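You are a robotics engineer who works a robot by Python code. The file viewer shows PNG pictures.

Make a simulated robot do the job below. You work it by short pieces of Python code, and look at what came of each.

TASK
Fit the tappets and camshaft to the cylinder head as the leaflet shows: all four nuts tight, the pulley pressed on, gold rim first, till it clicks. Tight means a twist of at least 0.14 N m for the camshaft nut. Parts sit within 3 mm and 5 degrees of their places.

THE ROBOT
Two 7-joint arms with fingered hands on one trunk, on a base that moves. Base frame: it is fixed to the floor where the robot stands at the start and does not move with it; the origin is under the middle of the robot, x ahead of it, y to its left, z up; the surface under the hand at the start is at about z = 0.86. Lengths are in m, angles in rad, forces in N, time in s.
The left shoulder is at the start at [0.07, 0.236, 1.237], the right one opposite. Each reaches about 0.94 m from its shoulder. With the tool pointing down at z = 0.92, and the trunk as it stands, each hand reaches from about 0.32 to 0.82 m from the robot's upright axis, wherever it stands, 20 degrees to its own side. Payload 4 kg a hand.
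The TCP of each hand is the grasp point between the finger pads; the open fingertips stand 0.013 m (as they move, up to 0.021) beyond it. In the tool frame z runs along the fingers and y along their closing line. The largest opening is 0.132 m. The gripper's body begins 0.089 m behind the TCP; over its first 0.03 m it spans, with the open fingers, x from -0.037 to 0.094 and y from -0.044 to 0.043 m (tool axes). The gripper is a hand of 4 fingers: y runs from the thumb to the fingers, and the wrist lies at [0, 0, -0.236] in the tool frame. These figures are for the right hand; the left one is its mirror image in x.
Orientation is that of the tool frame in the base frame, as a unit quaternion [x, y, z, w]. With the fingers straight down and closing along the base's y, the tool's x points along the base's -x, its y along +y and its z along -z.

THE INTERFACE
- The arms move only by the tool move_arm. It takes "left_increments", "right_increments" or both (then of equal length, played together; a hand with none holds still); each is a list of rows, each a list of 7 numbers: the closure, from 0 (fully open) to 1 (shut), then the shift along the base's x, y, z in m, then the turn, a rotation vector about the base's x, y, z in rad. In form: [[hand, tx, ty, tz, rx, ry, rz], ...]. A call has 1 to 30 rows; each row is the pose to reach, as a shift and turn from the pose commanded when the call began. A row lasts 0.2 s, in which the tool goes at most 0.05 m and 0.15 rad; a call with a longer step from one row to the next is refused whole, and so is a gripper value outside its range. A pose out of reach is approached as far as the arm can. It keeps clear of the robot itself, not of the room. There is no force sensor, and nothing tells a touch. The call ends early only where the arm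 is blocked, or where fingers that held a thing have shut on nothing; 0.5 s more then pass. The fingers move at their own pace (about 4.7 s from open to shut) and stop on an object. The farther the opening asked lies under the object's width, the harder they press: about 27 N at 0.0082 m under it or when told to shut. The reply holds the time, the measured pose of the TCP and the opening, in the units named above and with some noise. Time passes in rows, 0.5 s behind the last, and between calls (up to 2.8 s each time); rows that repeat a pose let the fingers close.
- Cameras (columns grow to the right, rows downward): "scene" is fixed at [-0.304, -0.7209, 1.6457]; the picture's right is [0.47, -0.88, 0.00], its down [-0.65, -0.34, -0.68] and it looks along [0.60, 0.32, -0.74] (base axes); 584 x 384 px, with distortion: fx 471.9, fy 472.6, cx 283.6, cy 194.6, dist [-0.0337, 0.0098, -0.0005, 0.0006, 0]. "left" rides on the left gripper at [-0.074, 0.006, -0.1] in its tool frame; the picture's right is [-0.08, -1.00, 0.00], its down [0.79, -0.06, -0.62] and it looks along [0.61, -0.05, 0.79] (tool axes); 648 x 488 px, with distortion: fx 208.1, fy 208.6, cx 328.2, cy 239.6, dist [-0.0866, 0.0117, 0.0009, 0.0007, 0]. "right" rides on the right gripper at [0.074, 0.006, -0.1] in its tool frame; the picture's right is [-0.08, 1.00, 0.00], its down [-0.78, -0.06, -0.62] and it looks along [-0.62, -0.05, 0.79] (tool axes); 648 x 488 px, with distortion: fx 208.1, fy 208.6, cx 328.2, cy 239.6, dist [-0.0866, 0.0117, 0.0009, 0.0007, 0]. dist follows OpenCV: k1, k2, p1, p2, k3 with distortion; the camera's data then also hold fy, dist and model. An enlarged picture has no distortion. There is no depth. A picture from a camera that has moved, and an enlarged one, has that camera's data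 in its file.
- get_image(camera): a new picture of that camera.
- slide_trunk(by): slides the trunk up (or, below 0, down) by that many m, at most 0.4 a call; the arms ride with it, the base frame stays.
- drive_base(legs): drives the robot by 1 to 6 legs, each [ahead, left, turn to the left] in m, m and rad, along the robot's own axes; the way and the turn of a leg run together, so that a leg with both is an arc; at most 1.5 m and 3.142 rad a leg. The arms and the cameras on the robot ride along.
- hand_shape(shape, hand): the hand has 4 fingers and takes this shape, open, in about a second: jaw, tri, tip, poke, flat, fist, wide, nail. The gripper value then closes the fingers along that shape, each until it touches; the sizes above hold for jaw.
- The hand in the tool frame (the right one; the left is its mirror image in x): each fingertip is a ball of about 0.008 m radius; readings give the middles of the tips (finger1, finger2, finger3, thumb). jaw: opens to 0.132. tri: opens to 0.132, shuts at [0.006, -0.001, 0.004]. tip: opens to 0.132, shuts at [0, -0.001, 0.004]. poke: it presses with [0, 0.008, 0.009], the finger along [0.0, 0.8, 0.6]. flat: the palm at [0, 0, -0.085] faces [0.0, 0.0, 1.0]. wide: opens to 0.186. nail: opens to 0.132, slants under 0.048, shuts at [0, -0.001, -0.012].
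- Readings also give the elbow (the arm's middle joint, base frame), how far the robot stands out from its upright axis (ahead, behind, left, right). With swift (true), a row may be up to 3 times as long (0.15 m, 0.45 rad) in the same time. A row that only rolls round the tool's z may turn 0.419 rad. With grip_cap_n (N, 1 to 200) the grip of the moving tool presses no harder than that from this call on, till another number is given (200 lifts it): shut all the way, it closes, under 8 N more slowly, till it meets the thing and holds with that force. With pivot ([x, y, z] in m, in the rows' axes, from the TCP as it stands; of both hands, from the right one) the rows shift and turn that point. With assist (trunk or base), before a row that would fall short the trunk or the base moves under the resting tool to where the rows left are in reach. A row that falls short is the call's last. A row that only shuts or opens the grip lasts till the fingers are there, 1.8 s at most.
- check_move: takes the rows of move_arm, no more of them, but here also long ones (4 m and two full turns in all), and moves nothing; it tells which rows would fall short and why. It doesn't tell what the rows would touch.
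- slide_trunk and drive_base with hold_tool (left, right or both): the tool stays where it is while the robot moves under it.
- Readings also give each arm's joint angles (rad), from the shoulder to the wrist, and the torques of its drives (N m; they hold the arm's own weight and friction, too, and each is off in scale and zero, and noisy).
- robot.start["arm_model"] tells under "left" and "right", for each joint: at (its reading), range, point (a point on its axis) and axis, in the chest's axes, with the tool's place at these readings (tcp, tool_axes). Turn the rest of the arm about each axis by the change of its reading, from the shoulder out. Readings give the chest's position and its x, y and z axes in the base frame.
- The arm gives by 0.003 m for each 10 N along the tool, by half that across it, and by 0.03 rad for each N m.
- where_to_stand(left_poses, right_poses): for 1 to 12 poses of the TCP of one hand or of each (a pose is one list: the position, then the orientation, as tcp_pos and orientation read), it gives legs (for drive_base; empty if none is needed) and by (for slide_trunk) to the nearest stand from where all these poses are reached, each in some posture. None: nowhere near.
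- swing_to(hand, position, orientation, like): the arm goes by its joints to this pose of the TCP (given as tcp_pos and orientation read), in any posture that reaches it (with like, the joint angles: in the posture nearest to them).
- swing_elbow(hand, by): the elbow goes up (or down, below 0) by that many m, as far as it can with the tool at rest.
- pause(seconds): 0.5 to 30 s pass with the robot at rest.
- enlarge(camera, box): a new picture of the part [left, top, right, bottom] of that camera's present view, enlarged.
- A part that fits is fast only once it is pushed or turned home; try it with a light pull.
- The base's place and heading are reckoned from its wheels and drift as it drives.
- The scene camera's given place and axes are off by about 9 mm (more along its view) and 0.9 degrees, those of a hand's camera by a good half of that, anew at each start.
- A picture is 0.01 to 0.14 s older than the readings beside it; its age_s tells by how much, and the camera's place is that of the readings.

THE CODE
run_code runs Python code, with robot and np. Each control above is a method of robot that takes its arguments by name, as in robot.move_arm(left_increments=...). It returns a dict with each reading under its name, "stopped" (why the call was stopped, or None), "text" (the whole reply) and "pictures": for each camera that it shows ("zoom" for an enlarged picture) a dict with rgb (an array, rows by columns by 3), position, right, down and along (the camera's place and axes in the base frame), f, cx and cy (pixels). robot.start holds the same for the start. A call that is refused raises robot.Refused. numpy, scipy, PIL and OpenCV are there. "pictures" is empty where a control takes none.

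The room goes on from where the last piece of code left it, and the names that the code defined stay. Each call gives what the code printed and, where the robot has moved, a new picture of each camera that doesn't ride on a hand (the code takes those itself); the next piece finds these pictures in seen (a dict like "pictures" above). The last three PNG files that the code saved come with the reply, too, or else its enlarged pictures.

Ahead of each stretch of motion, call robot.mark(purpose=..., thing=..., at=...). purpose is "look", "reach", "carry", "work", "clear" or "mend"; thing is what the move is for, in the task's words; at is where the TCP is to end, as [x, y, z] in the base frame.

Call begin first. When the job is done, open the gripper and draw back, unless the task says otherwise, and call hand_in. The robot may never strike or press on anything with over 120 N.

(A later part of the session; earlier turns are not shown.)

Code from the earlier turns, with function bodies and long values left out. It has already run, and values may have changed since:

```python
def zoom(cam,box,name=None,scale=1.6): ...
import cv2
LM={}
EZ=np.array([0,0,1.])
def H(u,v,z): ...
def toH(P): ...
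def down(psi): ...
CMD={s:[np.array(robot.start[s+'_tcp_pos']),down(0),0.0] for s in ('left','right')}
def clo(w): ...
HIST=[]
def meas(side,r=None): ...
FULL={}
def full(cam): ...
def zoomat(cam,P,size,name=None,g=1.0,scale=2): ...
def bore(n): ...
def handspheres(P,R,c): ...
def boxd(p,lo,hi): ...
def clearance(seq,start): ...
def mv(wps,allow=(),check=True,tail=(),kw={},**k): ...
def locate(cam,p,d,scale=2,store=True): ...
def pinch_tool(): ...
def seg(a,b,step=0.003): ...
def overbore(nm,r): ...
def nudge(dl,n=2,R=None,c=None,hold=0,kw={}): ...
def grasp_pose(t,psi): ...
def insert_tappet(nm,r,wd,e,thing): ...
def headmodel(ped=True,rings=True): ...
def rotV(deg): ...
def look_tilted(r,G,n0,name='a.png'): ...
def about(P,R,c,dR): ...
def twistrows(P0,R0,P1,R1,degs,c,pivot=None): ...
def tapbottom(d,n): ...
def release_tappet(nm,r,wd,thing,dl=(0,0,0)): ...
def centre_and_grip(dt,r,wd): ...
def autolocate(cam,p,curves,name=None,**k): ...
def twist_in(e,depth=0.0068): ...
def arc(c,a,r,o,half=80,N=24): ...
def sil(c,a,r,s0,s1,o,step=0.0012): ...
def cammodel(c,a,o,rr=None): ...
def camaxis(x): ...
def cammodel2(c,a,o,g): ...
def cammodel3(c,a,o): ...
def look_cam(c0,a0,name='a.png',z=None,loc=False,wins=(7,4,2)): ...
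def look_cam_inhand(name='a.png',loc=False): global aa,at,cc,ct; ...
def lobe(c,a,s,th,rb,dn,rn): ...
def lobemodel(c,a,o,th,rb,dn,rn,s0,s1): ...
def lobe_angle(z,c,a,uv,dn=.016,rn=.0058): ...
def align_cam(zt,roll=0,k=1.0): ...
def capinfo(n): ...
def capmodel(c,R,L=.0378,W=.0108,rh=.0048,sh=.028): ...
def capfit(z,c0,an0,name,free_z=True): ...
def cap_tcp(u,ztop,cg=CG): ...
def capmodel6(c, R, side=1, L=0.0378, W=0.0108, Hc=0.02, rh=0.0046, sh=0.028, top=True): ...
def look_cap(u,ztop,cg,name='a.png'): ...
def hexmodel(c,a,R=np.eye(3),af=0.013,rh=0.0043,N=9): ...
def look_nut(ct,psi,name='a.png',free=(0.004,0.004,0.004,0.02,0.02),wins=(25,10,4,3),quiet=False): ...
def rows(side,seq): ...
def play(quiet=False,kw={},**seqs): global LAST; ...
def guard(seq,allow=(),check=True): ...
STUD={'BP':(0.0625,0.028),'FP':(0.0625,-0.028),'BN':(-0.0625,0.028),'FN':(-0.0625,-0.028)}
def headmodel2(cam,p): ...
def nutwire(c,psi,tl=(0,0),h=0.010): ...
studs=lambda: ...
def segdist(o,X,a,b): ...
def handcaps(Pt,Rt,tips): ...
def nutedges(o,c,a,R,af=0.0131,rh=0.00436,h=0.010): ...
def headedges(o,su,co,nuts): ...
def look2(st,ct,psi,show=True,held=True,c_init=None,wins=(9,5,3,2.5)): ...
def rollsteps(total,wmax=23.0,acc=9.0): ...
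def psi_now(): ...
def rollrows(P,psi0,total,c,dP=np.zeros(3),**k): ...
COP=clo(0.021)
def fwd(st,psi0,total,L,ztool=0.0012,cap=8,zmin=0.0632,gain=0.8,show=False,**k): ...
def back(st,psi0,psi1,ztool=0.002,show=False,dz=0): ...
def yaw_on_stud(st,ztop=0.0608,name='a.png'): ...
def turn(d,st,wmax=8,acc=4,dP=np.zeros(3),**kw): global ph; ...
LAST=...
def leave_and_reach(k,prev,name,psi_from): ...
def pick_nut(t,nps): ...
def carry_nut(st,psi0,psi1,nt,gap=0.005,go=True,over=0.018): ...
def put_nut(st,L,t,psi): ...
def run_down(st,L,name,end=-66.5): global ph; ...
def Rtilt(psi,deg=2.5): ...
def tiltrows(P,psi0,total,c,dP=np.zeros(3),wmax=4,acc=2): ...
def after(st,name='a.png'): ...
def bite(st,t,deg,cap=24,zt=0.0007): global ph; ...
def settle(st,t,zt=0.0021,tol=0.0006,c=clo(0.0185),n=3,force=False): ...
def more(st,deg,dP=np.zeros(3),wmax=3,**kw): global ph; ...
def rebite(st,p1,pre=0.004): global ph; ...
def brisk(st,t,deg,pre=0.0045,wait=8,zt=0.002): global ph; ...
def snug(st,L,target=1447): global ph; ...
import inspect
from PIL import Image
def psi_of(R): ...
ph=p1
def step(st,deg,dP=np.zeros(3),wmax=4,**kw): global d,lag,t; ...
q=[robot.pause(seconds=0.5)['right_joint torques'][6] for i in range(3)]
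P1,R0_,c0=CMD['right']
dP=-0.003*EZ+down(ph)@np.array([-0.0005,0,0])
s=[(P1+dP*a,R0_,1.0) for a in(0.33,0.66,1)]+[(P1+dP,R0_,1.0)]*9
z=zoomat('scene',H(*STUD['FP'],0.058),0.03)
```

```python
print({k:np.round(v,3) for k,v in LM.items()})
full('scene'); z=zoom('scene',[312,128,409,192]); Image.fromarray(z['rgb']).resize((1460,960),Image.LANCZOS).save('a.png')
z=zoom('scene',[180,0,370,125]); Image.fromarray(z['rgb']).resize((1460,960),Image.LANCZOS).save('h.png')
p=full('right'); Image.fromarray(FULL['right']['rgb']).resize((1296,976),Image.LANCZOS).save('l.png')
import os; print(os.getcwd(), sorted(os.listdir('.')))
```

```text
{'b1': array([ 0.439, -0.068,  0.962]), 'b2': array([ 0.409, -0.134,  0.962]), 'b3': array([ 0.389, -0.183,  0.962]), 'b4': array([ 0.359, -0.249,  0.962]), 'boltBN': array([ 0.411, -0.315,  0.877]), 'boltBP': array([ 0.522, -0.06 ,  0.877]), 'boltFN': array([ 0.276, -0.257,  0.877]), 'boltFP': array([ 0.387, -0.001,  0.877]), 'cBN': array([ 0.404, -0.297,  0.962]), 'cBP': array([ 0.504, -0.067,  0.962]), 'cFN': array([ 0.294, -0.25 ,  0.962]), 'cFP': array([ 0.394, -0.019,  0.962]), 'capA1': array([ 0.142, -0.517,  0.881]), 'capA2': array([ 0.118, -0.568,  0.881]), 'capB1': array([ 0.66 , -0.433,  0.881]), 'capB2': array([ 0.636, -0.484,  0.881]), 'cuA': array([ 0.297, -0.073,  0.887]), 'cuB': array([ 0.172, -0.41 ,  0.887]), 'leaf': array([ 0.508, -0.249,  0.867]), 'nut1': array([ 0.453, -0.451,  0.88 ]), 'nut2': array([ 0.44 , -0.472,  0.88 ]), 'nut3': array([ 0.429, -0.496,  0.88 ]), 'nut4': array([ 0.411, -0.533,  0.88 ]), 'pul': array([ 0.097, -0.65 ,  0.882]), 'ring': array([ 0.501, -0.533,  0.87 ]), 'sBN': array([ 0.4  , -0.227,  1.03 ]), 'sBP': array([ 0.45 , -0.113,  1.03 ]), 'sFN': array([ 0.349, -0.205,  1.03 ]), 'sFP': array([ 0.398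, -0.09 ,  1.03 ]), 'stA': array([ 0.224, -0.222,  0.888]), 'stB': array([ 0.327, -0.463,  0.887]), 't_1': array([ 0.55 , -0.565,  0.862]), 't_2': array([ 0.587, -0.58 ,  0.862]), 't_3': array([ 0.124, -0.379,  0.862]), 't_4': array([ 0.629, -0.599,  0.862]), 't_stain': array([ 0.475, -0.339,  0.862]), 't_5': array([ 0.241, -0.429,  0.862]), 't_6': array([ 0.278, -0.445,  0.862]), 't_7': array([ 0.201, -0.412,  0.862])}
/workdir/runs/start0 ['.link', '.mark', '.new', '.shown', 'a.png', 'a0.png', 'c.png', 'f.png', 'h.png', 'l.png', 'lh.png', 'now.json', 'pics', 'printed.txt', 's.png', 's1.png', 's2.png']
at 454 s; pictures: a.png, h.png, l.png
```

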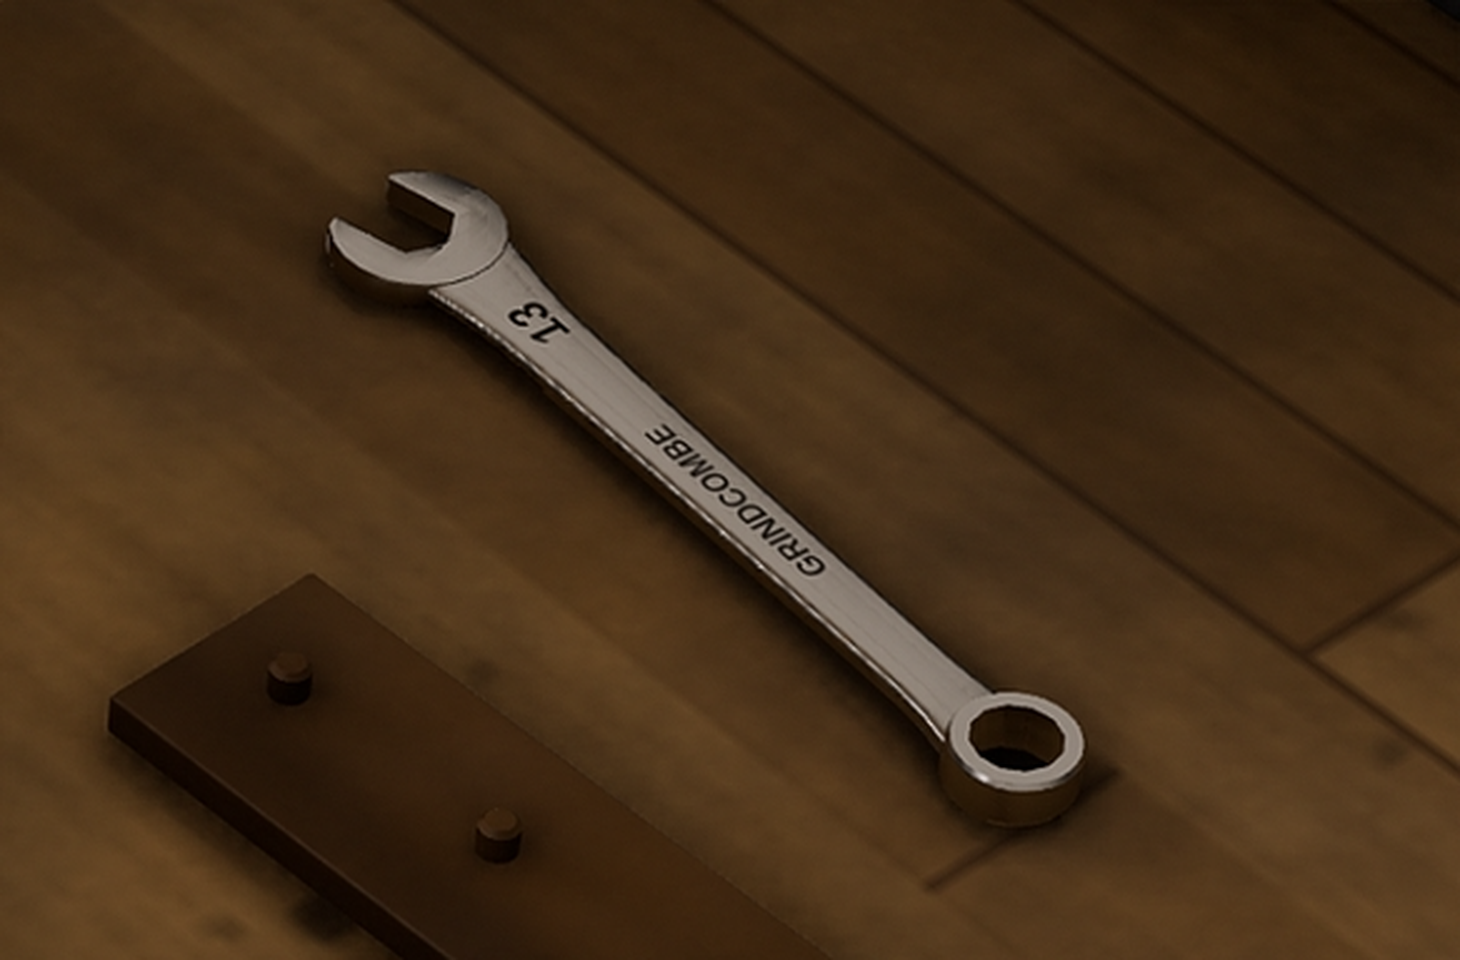

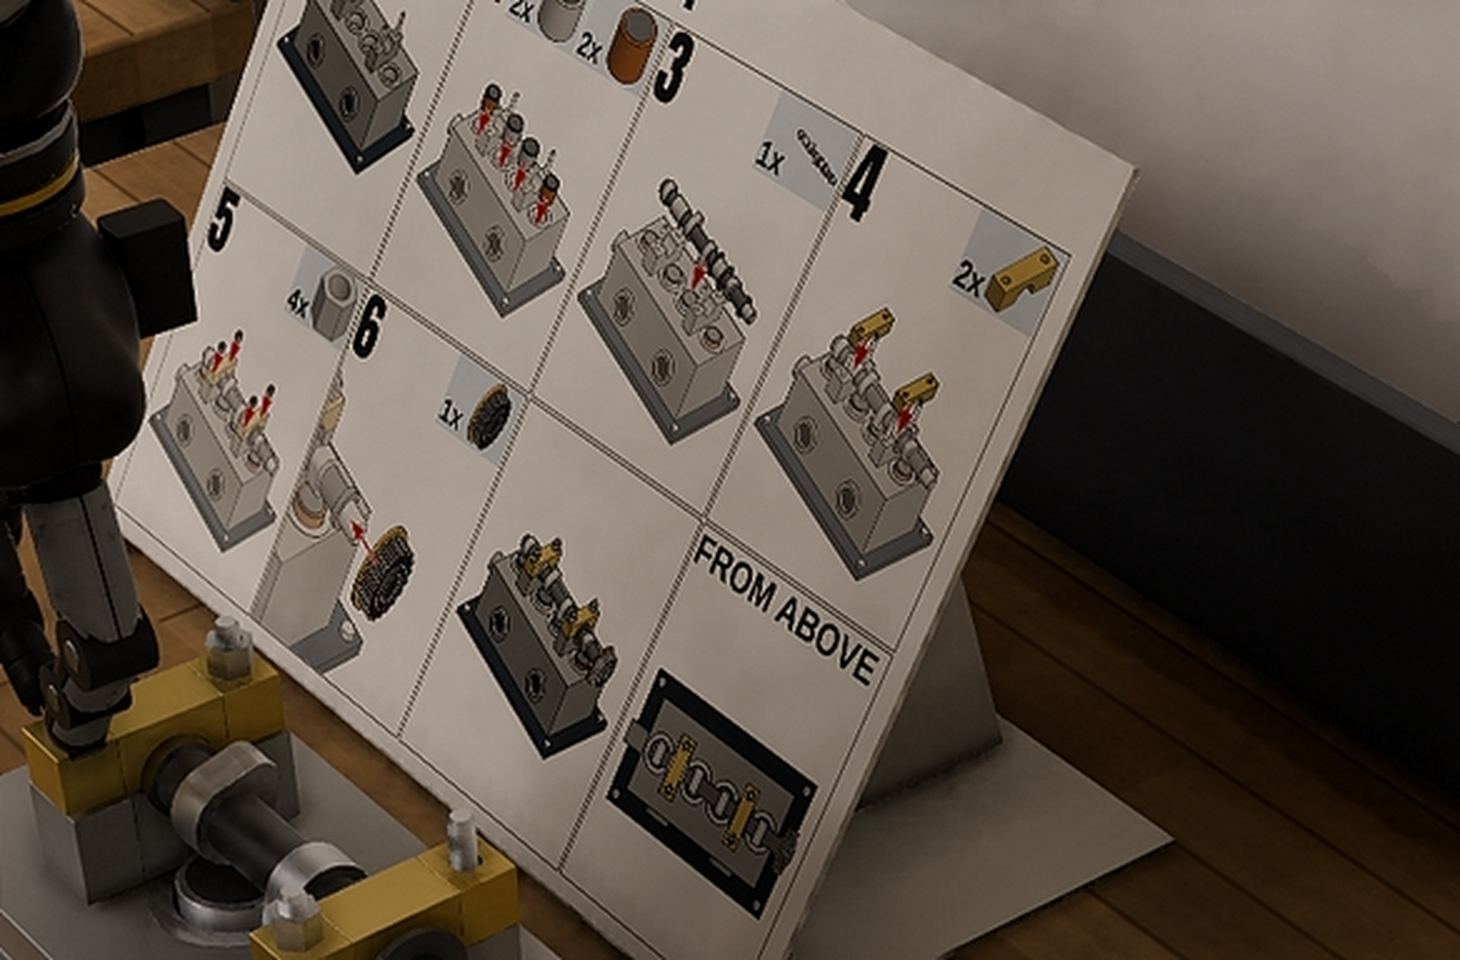

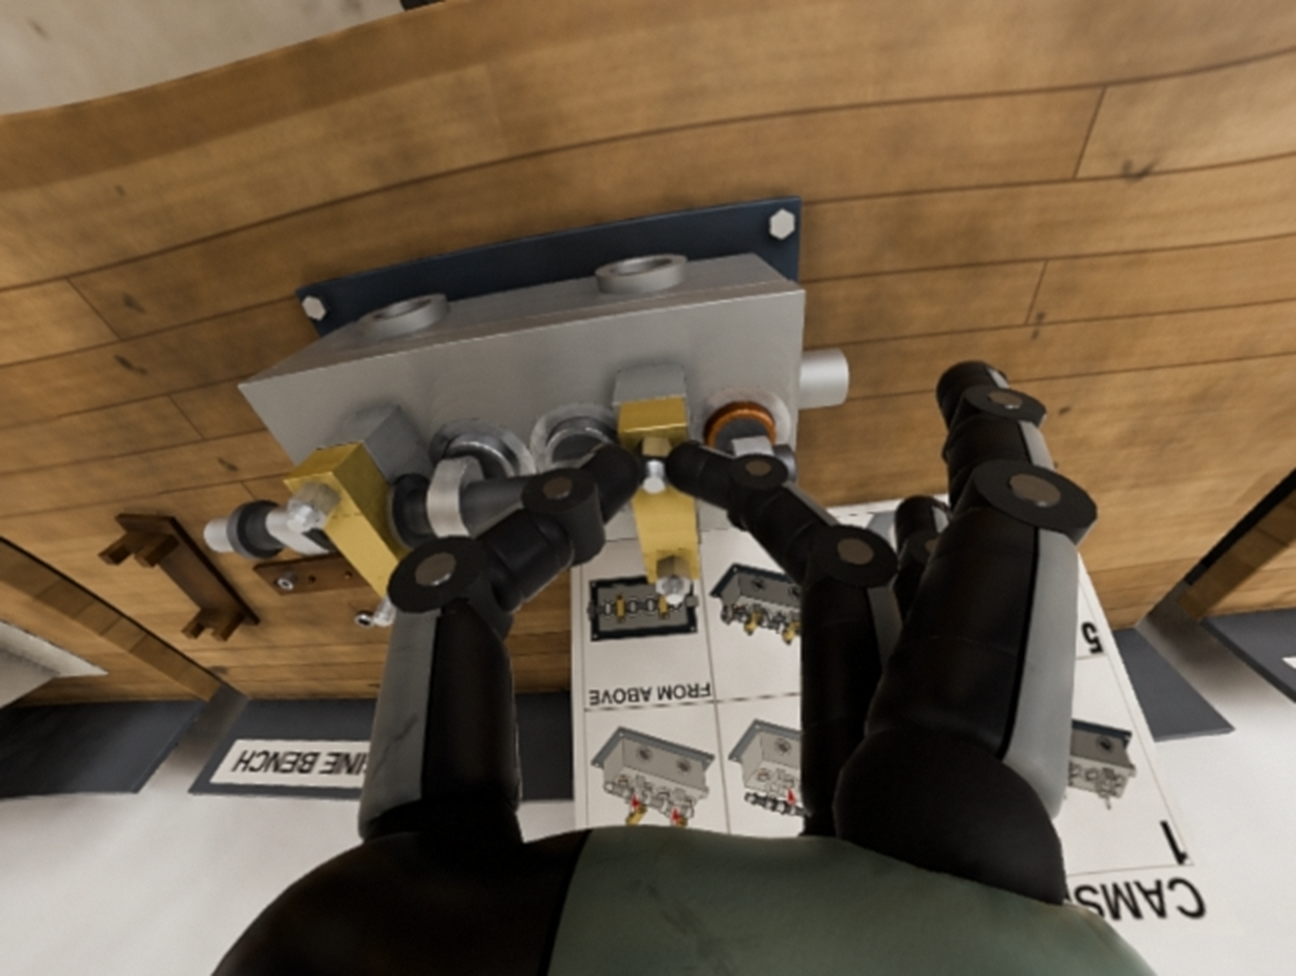

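```python
fs=sorted(os.listdir('pics'),key=lambda f:os.path.getmtime('pics/'+f)); print(len(fs)); print(fs[-30:])
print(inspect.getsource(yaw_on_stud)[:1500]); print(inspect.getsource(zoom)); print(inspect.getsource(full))
```

```text
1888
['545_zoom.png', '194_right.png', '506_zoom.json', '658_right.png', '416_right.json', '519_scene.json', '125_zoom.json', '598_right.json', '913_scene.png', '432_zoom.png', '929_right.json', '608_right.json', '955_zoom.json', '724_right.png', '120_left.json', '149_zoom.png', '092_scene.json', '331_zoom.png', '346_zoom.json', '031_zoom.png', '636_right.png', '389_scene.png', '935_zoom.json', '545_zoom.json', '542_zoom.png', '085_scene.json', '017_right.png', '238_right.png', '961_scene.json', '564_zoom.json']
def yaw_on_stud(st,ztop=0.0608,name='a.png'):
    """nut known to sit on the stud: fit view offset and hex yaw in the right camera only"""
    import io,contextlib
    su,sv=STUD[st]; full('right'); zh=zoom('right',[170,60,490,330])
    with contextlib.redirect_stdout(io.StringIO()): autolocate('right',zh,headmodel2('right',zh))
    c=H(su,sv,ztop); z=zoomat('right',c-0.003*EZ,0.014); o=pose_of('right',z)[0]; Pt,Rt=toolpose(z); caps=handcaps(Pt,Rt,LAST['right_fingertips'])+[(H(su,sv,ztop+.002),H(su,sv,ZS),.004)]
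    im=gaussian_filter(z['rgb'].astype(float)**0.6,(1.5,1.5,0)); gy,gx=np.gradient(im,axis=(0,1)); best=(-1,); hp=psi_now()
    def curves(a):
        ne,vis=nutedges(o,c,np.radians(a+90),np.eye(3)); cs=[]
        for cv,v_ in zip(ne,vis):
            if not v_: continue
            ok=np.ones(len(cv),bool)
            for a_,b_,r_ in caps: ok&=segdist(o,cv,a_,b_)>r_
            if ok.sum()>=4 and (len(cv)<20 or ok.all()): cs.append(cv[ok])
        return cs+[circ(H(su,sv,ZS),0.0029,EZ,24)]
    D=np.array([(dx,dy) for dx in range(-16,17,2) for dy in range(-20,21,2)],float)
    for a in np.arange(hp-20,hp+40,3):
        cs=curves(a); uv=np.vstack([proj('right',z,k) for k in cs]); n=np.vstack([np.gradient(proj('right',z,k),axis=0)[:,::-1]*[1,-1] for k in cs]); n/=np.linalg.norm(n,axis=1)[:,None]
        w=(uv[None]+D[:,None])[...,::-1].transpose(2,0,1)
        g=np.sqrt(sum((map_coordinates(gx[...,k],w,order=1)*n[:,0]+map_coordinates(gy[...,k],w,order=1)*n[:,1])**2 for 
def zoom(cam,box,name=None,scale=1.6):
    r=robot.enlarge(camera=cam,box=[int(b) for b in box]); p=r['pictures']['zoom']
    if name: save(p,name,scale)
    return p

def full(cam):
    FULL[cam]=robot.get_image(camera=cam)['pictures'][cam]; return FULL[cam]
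at 454 s; pictures: none, as the robot has not moved
```

```python
import json
js=sorted(f for f in fs if f.endswith('zoom.json')); print(open('pics/'+js[-5]).read())
sel=[]
for f in js:
    j=json.load(open('pics/'+f))
    if 'position' not in j: continue
    o=np.array(j['position']); 
    for st,(su,sv) in STUD.items():
        dv=o-H(su,sv,0.0606)
        if abs(np.hypot(*dv[:2])-0.0745)<0.006 and 0.095<dv[2]<0.11: sel.append((f[:3],st,round(j['f']),round(np.degrees(np.arctan2(-dv[1],-dv[0]))+4.6),round(1000*dv[2]-100,1)))
for s_ in sel:
    if s_[2]>1200 and -66<s_[3]<15: print(s_)
```

```text
{"position": [0.468, -0.0703, 1.145], "right": [0.2889, -0.9574, 0.0038], "down": [-0.7554, -0.2255, 0.6152], "along": [-0.5882, -0.1806, -0.7884], "f": 338.6, "cx": 321.3, "cy": 330.4, "age_s": 0.023}
('102', 'FP', 1437, -60, np.float64(6.2))
('104', 'FP', 1437, -59, np.float64(6.2))
('105', 'FP', 1437, -60, np.float64(5.2))
('107', 'FP', 1437, -60, np.float64(5.1))
('109', 'FP', 1440, -48, np.float64(4.7))
('109', 'FP', 1442, 4, np.float64(4.4))
('109', 'FP', 1437, 4, np.float64(4.4))
('110', 'FP', 1437, 4, np.float64(4.4))
('110', 'FP', 1437, 4, np.float64(3.0))
('111', 'FP', 1437, 3, np.float64(1.0))
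('111', 'FP', 1437, 3, np.float64(3.0))
('112', 'FP', 1442, -8, np.float64(0.2))
('113', 'FP', 1437, 10, np.float64(4.5))
('113', 'FP', 1437, 10, np.float64(4.5))
('114', 'FP', 1442, 10, np.float64(6.0))
('115', 'FP', 1437, -1, np.float64(5.5))
('115', 'FP', 1437, -16, np.float64(4.9))
('116', 'FP', 1439, -16, np.float64(4.5))
('116', 'FP', 1437, -24, np.float64(3.6))
('613', 'BP', 1437, -65, np.float64(4.7))
('631', 'BP', 1437, -60, np.float64(3.8))
('650', 'BP', 1437, -63, np.float64(4.4))
('679', 'BP', 1437, -7, np.float64(3.7))
('686', 'BP', 1437, -36, np.float64(2.8))
('691', 'BP', 1437, -59, np.float64(2.1))
('696', 'BP', 1437, 5, np.float64(3.3))
('700', 'BP', 1442, -15, np.float64(2.0))
('705', 'BP', 1454, -30, np.float64(3.4))
('710', 'BP', 1439, -45, np.float64(3.4))
('715', 'BP', 1437, -38, np.float64(3.9))
('720', 'BP', 1442, -44, np.float64(3.7))
('726', 'BP', 1442, -43, np.float64(3.7))
('735', 'BP', 1442, -55, np.float64(4.4))
('801', 'FN', 1437, -65, np.float64(5.5))
('819', 'FN', 1437, -65, np.float64(5.9))
('837', 'FN', 1437, -65, np.float64(4.7))
('855', 'FN', 1437, -65, np.float64(3.1))
('871', 'FN', 1442, -62, np.float64(7.3))
('875', 'FN', 1439, 7, np.float64(3.8))
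('880', 'FN', 1439, -16, np.float64(3.0))
('885', 'FN', 1439, 7, np.float64(0.2))
('889', 'FN', 1442, 8, np.float64(2.5))
('898', 'FN', 1437, 8, np.float64(4.5))
('902', 'FN', 1437, 8, np.float64(4.8))
('906', 'FN', 1437, 7, np.float64(3.5))
('910', 'FN', 1439, 7, np.float64(3.6))
('917', 'FN', 1439, -1, np.float64(2.6))
('922', 'FN', 1436, -8, np.float64(7.7))
('927', 'FN', 1437, 0, np.float64(2.7))
('931', 'FN', 1437, 1, np.float64(3.4))
('935', 'FN', 1439, -6, np.float64(1.0))
('942', 'FN', 1437, -13, np.float64(2.3))
('947', 'FN', 1439, -19, np.float64(2.0))
('951', 'FN', 1437, -25, np.float64(2.4))
('956', 'FN', 1437, -4, np.float64(3.5))
('960', 'FN', 1442, -47, np.float64(4.4))
at 454 s; pictures: none, as the robot has not moved
```

```python
def sheet(ids,name):
    ims=[]
    for i in ids:
        im=np.array(Image.open('pics/%s_zoom.png'%i).convert('RGB'))[90:400,120:530]; im=(255*(im/255.)**0.6).astype(np.uint8); im=cv2.resize(im,None,fx=1.25,fy=1.25,interpolation=cv2.INTER_CUBIC)
        cv2.putText(im,str(i),(5,25),0,0.8,(255,0,0),2); ims.append(im)
    while len(ims)%3: ims.append(ims[0]*0)
    Image.fromarray(np.vstack([np.hstack(ims[i:i+3]) for i in range(0,len(ims),3)])).save(name)
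sheet([679,686,691,700,705,710,715,720,735],'a.png'); sheet([880,910,917,922,935,942,947,951,960],'h.png')
```

```text
at 454 s; pictures: a.png, h.png
```

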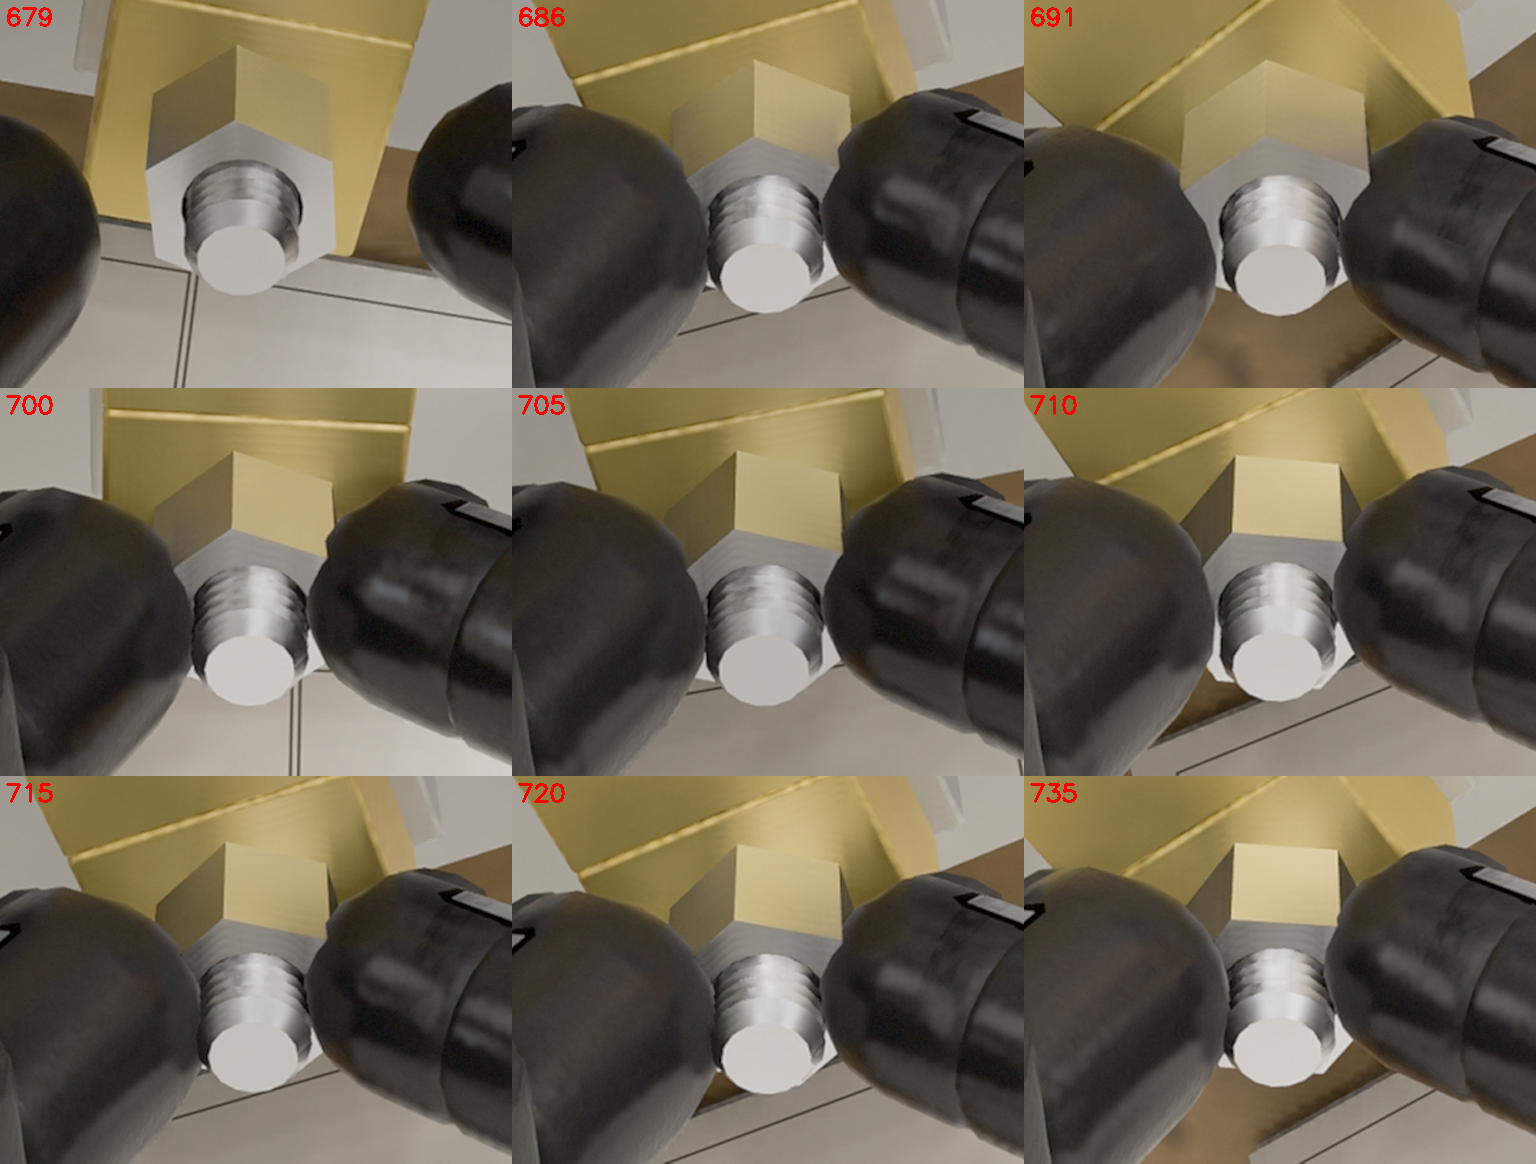

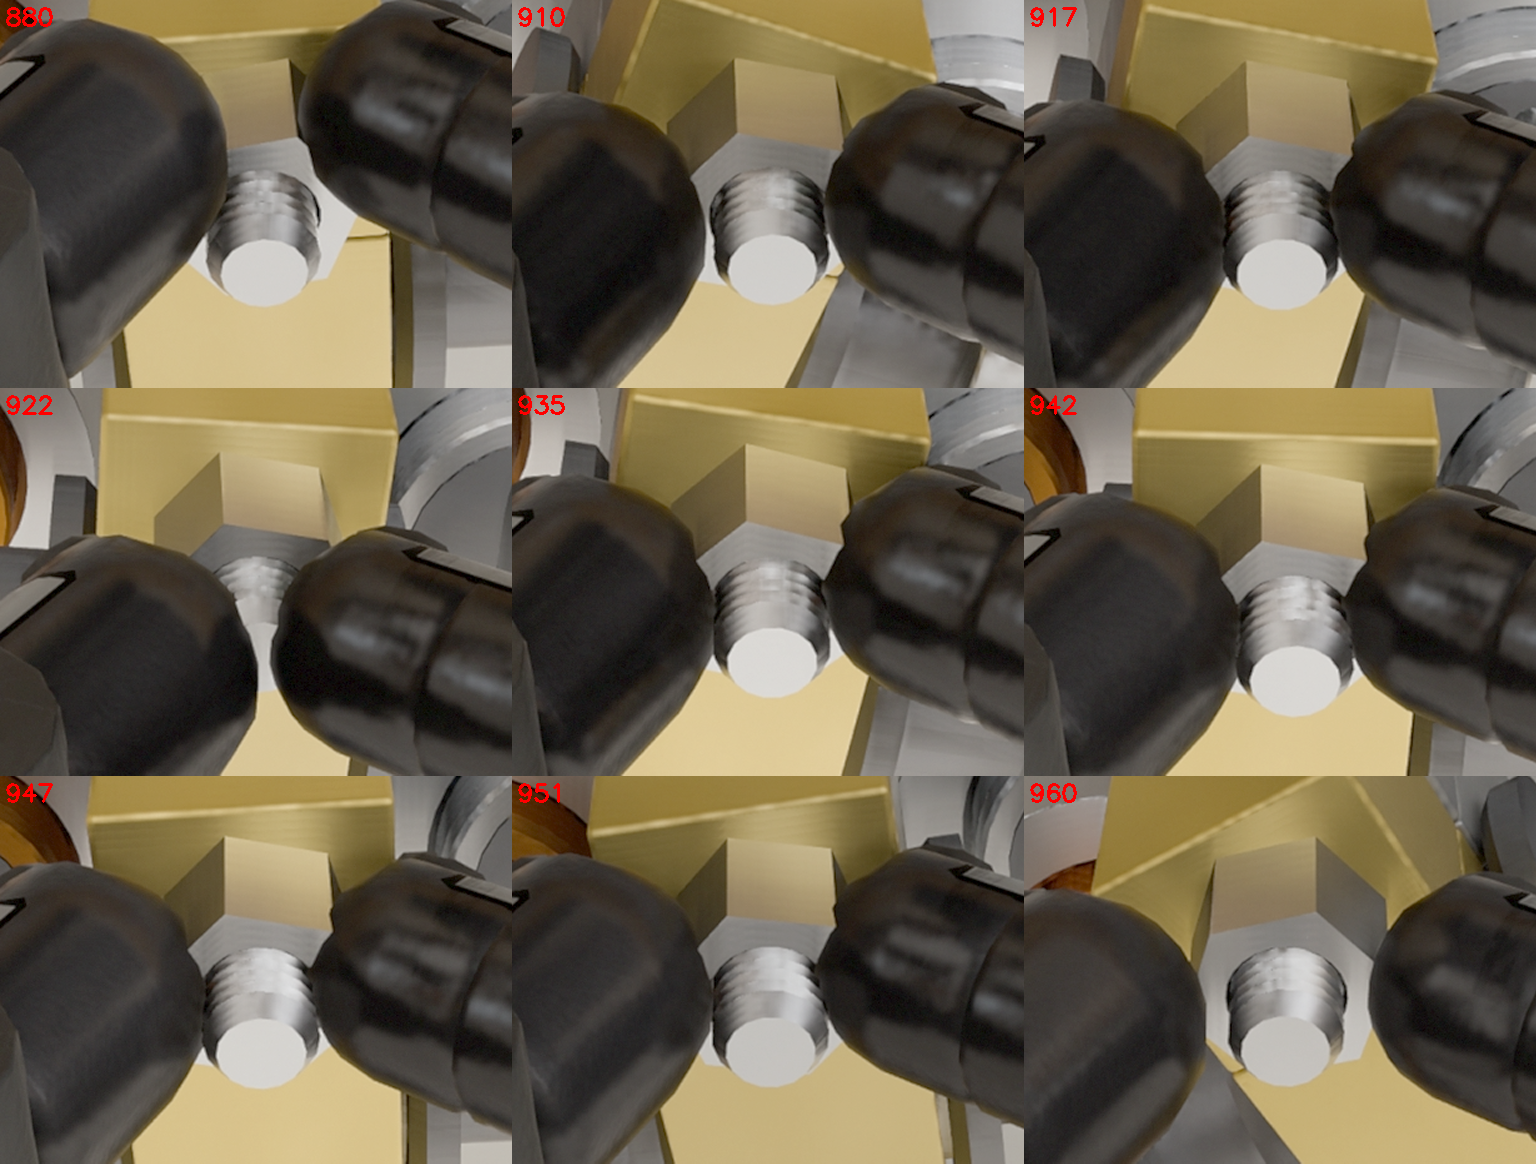

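```python
P0,R0_,c0=CMD['right']; Pu=P0+0.0022*EZ+down(ph)@np.array([0.001,0,0]); p1=-10.0
s=[(P0,R0_,1.0)][:0]+[((P0+Pu)/2,R0_,COP),(Pu,down(ph),COP),(Pu,down(ph),COP)]+rollrows(Pu,ph,p1-ph,COP,wmax=10,acc=5)
play(right=s,kw=dict(grip_cap_n=14),quiet=True); ph=p1
lag,t,d=after('FP'); print(toH(meas('right')[0]),toH(CMD['right'][0]))
```

```text
hand -10.0 nut -7.8 lag 2.2 (0.8, 0.49, 109) tool [-0.5  0.3  3.1] tq7 0.06 tq [17.21, 0.8, 6.58, -0.55, 0.12, 0.05] tips [0.0002, 0.0156, 0.0039] [0.0001, -0.0171, 0.0032]
   t 455.9 nut moved 0.3 total 1468.9
[ 0.0609 -0.0275  0.0621] [ 0.061  -0.0284  0.0647]
at 456 s; pictures: scene, a.png
```

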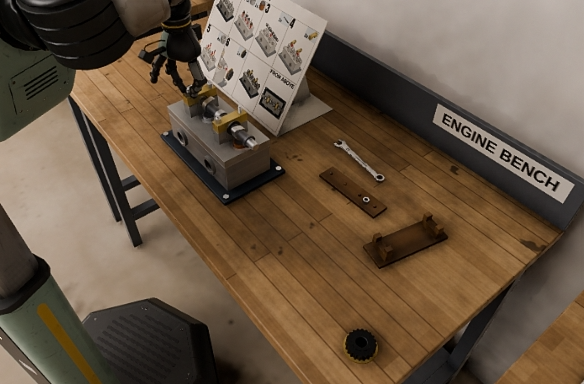

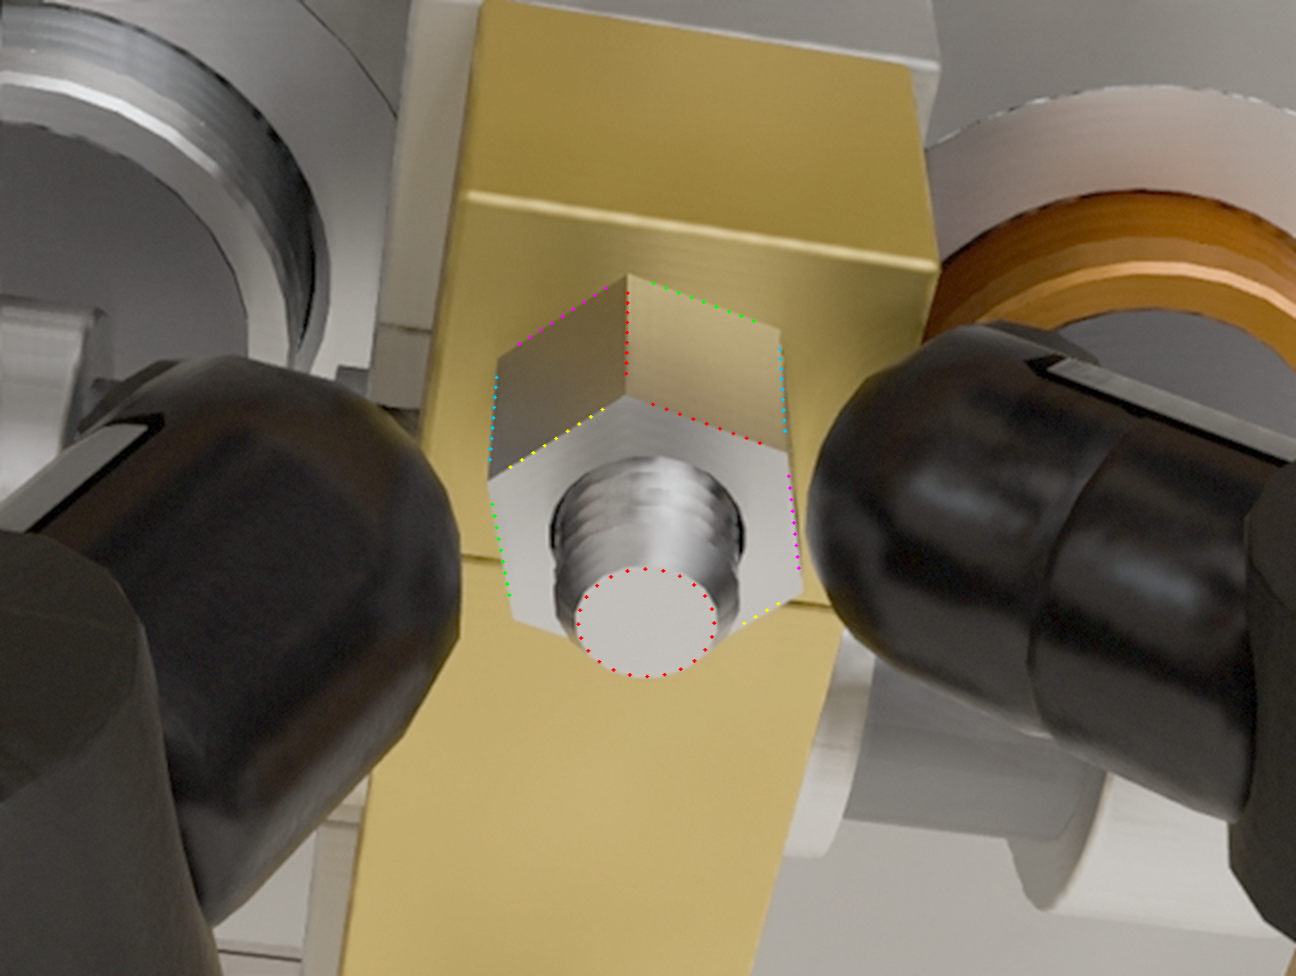

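```python
P0,R0_,c0=CMD['right']; P1=P0-0.0014*EZ+down(ph)@np.array([0,0.0003,0]); R0_=down(ph)
s=[((P0+P1)/2,R0_,COP),(P1,R0_,clo(0.016)),(P1,R0_,1.0),(P1,R0_,1.0)]
play(right=s,kw=dict(grip_cap_n=12),quiet=True); lag,t,d=after('FP'); print(LAST['right_grip_width'],toH(meas('right')[0]))
z=zoomat('scene',H(*STUD['FP'],0.058),0.03); Image.fromarray((255*(z['rgb']/255.)**0.6).astype(np.uint8)).resize((1460,960),Image.LANCZOS).save('h.png')
```

```text
hand -10.0 nut -7.4 lag 2.6 (0.74, 0.46, 89) tool [-0.1 -0.3  0.9] tq7 -0.03 tq [16.72, 0.84, 5.82, -0.38, -0.19, 0.14] tips [-0.0001, 0.0138, 0.0046] [-0.0006, -0.0136, 0.0026]
   t 458.2 nut moved -0.4 total 1468.5
0.0129 [ 0.0622 -0.0284  0.061 ]
at 458 s; pictures: scene, a.png, h.png
```

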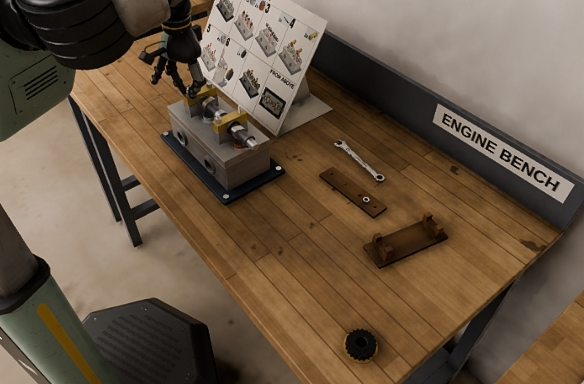

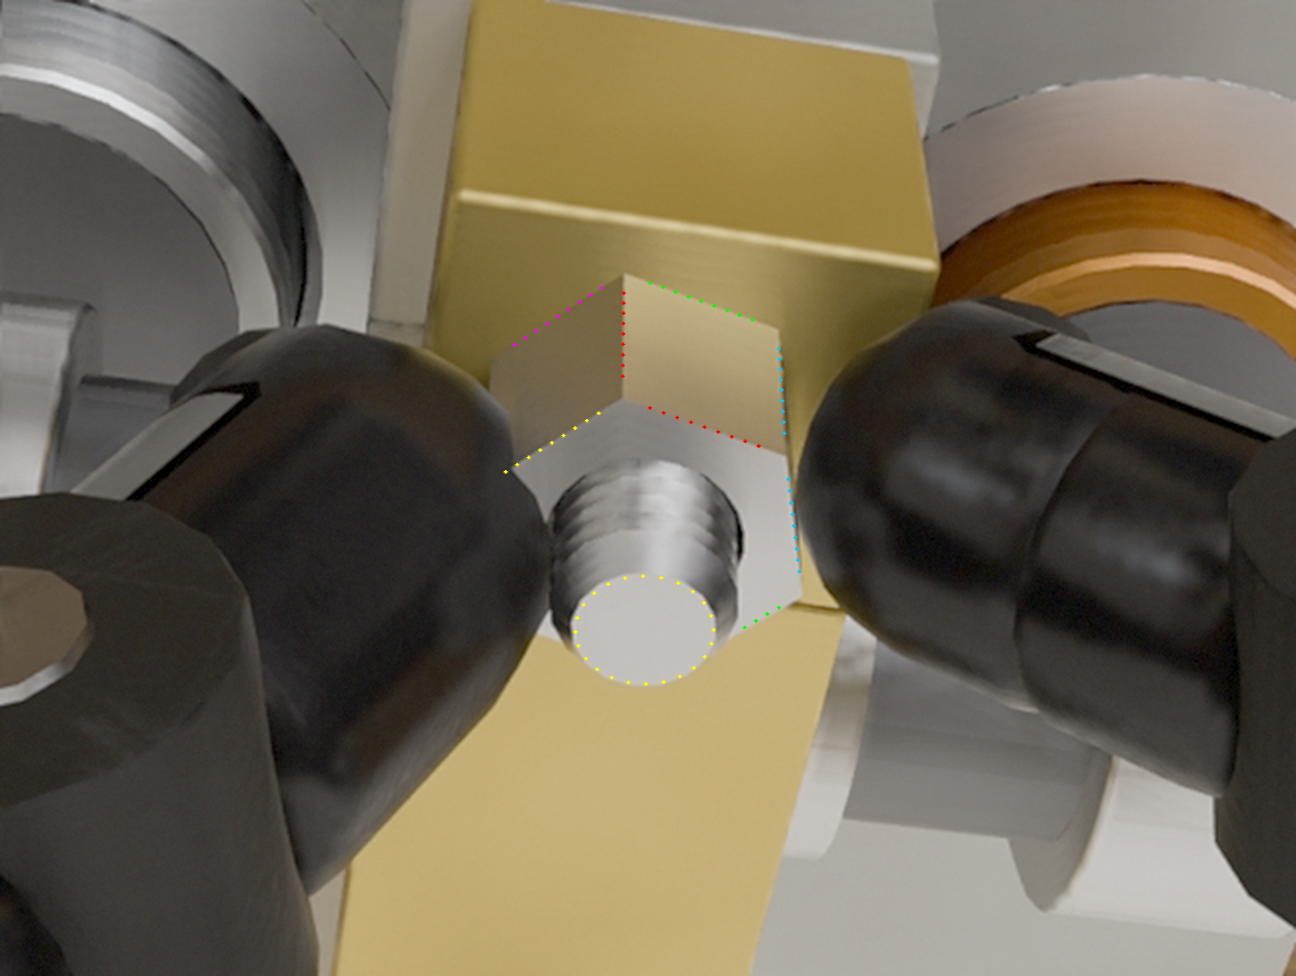

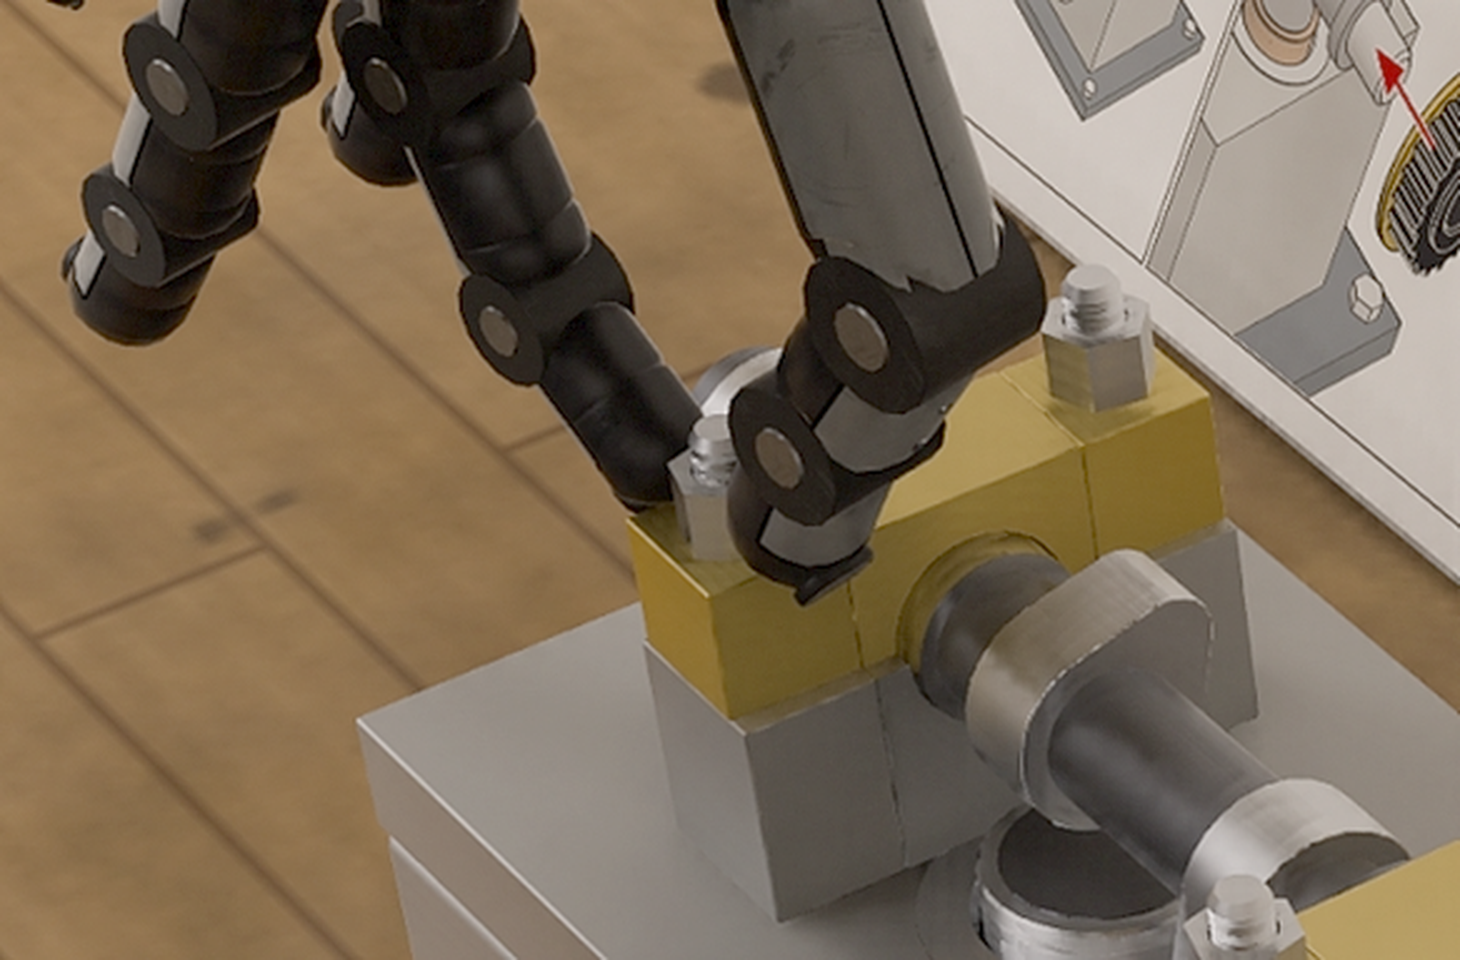

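```python
allz=sorted([f for f in fs if f.endswith('zoom.json')],key=lambda f:int(f.split('_')[0])); out=[]
for f in allz:
    j=json.load(open('pics/'+f)); n=int(f.split('_')[0])
    if n<480 or 'position' not in j: continue
    o=toH(np.array(j['position']))
    if j['f']>900 and abs(j['along'][2]+0.79)<0.03 and o[0]<0.2: out.append((n,round(j['f']),np.round(o,3).tolist()))
print([o for o in out if o[2][2]>0.172 or o[2][2]<0.15])
```

```text
[(492, 1072, [-0.314, 0.127, 0.026]), (497, 1437, [-0.314, 0.127, 0.026]), (498, 1422, [-0.314, 0.127, 0.026]), (499, 1355, [-0.314, 0.127, 0.026]), (500, 1109, [-0.314, 0.127, 0.026]), (503, 1437, [-0.314, 0.127, 0.026]), (504, 1422, [-0.314, 0.127, 0.026]), (505, 1355, [-0.314, 0.127, 0.026]), (506, 1109, [-0.314, 0.127, 0.026]), (509, 1437, [-0.314, 0.127, 0.026]), (512, 1442, [-0.309, 0.126, 0.022]), (518, 1439, [-0.311, 0.125, 0.021]), (526, 1437, [-0.31, 0.125, 0.029]), (533, 1437, [0.136, 0.028, 0.185]), (537, 1437, [0.136, 0.028, 0.185]), (544, 1437, [0.136, 0.028, 0.185]), (553, 1437, [0.136, 0.028, 0.182]), (563, 1437, [0.134, 0.027, 0.176]), (745, 1436, [-0.34, 0.14, 0.025]), (747, 1287, [-0.34, 0.14, 0.025]), (751, 1437, [-0.342, 0.14, 0.023]), (757, 1454, [-0.342, 0.141, 0.021]), (760, 1442, [-0.342, 0.14, 0.02]), (763, 1442, [-0.341, 0.14, 0.031]), (772, 1439, [-0.006, 0.017, 0.186]), (782, 1439, [-0.004, 0.019, 0.175]), (966, 1436, [-0.373, 0.17, 0.026]), (969, 1454, [-0.371, 0.17, 0.022]), (972, 1444, [-0.371, 0.17, 0.022]), (975, 1454, [-0.37, 0.172, 0.032]), (984, 1454, [0.108, 0.03, 0.185]), (994, 1454, [0.108, 0.028, 0.183]), (1003, 1454, [0.108, 0.029, 0.177])]
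at 458 s; pictures: none, as the robot has not moved
```

```python
sheet([526,533,563,763,772,782,975,984,1003],'a.png'); sheet([613,631,650,801,819,837,855,871,889],'h.png')
for c,r in HIST:
    if 265<r['clock']<290 or 366<r['clock']<384 or 195<r['clock']<215: print(r['clock'],c['right'][2],r['right_grip_width'],r['right_fingertips'][1],r['right_fingertips'][3])
```

```text
195.6 1.0 0.0087 [-0.0007, 0.012, 0.0049] [-0.0005, -0.0147, 0.0038]
202.5 1.0 0.0087 [-0.0007, 0.012, 0.0049] [0.0, -0.0138, 0.0044]
203.2 1.0 0.0087 [-0.0007, 0.012, 0.0049] [0.0, -0.0138, 0.0044]
204.6 1.0 0.0087 [-0.0007, 0.012, 0.0049] [0.0, -0.0138, 0.0044]
206.1 1.0 0.0086 [-0.0007, 0.012, 0.0049] [0.0, -0.0138, 0.0044]
207.2 1.0 0.0086 [-0.0007, 0.012, 0.0049] [0.0, -0.0138, 0.0044]
210.8 1.0 0.0103 [-0.0007, 0.012, 0.0049] [-0.0001, -0.0127, 0.003]
267.2 1.0 0.0102 [-0.0004, 0.0105, 0.0045] [-0.0001, -0.0132, 0.002]
269.2 0.8181818181818181 0.0237 [0.0003, 0.0213, 0.0053] [0.0002, -0.0227, 0.0047]
274.1 0.8181818181818181 0.0239 [0.0003, 0.0213, 0.0053] [0.0002, -0.0227, 0.0047]
276.2 1.0 0.0093 [0.0006, 0.0119, 0.0052] [0.0, -0.013, 0.003]
278.0 0.8598484848484849 0.0194 [0.0006, 0.0169, 0.0055] [0.0009, -0.0182, 0.0033]
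279.7 1.0 0.0121 [0.0003, 0.0111, 0.0038] [0.0001, -0.0145, 0.0033]
280.8 1.0 0.0112 [-0.0001, 0.0117, 0.0057] [-0.0005, -0.0135, 0.0034]
285.8 1.0 0.0111 [-0.0001, 0.0117, 0.0057] [-0.0005, -0.0135, 0.0034]
287.9 1.0 0.0111 [-0.0006, 0.0111, 0.0054] [-0.0005, -0.0135, 0.0034]
289.2 1.0 0.0105 [0.0009, 0.0116, 0.0053] [-0.0005, -0.0135, 0.0034]
371.1 0.8181818181818181 0.0229 [0.0002, 0.0188, 0.0054] [0.0002, -0.0207, 0.0041]
372.2 0.8598484848484849 0.0174 [0.0002, 0.0164, 0.005] [0.0003, -0.018, 0.0028]
373.7 1.0 0.0096 [0.0001, 0.0109, 0.0048] [0.0001, -0.0155, 0.0038]
374.6 1.0 0.0096 [0.0001, 0.0109, 0.0048] [0.0001, -0.0155, 0.0038]
379.7 1.0 0.0096 [0.0001, 0.0109, 0.0048] [0.0001, -0.0155, 0.0038]
380.4 1.0 0.0095 [0.0001, 0.0109, 0.0048] [-0.0007, -0.0146, 0.0031]
381.6 1.0 0.0103 [0.0001, 0.0122, 0.0051] [-0.0007, -0.0146, 0.0031]
382.9 1.0 0.0114 [0.0001, 0.0122, 0.0051] [0.0002, -0.0138, 0.0021]
at 458 s; pictures: a.png, h.png
```

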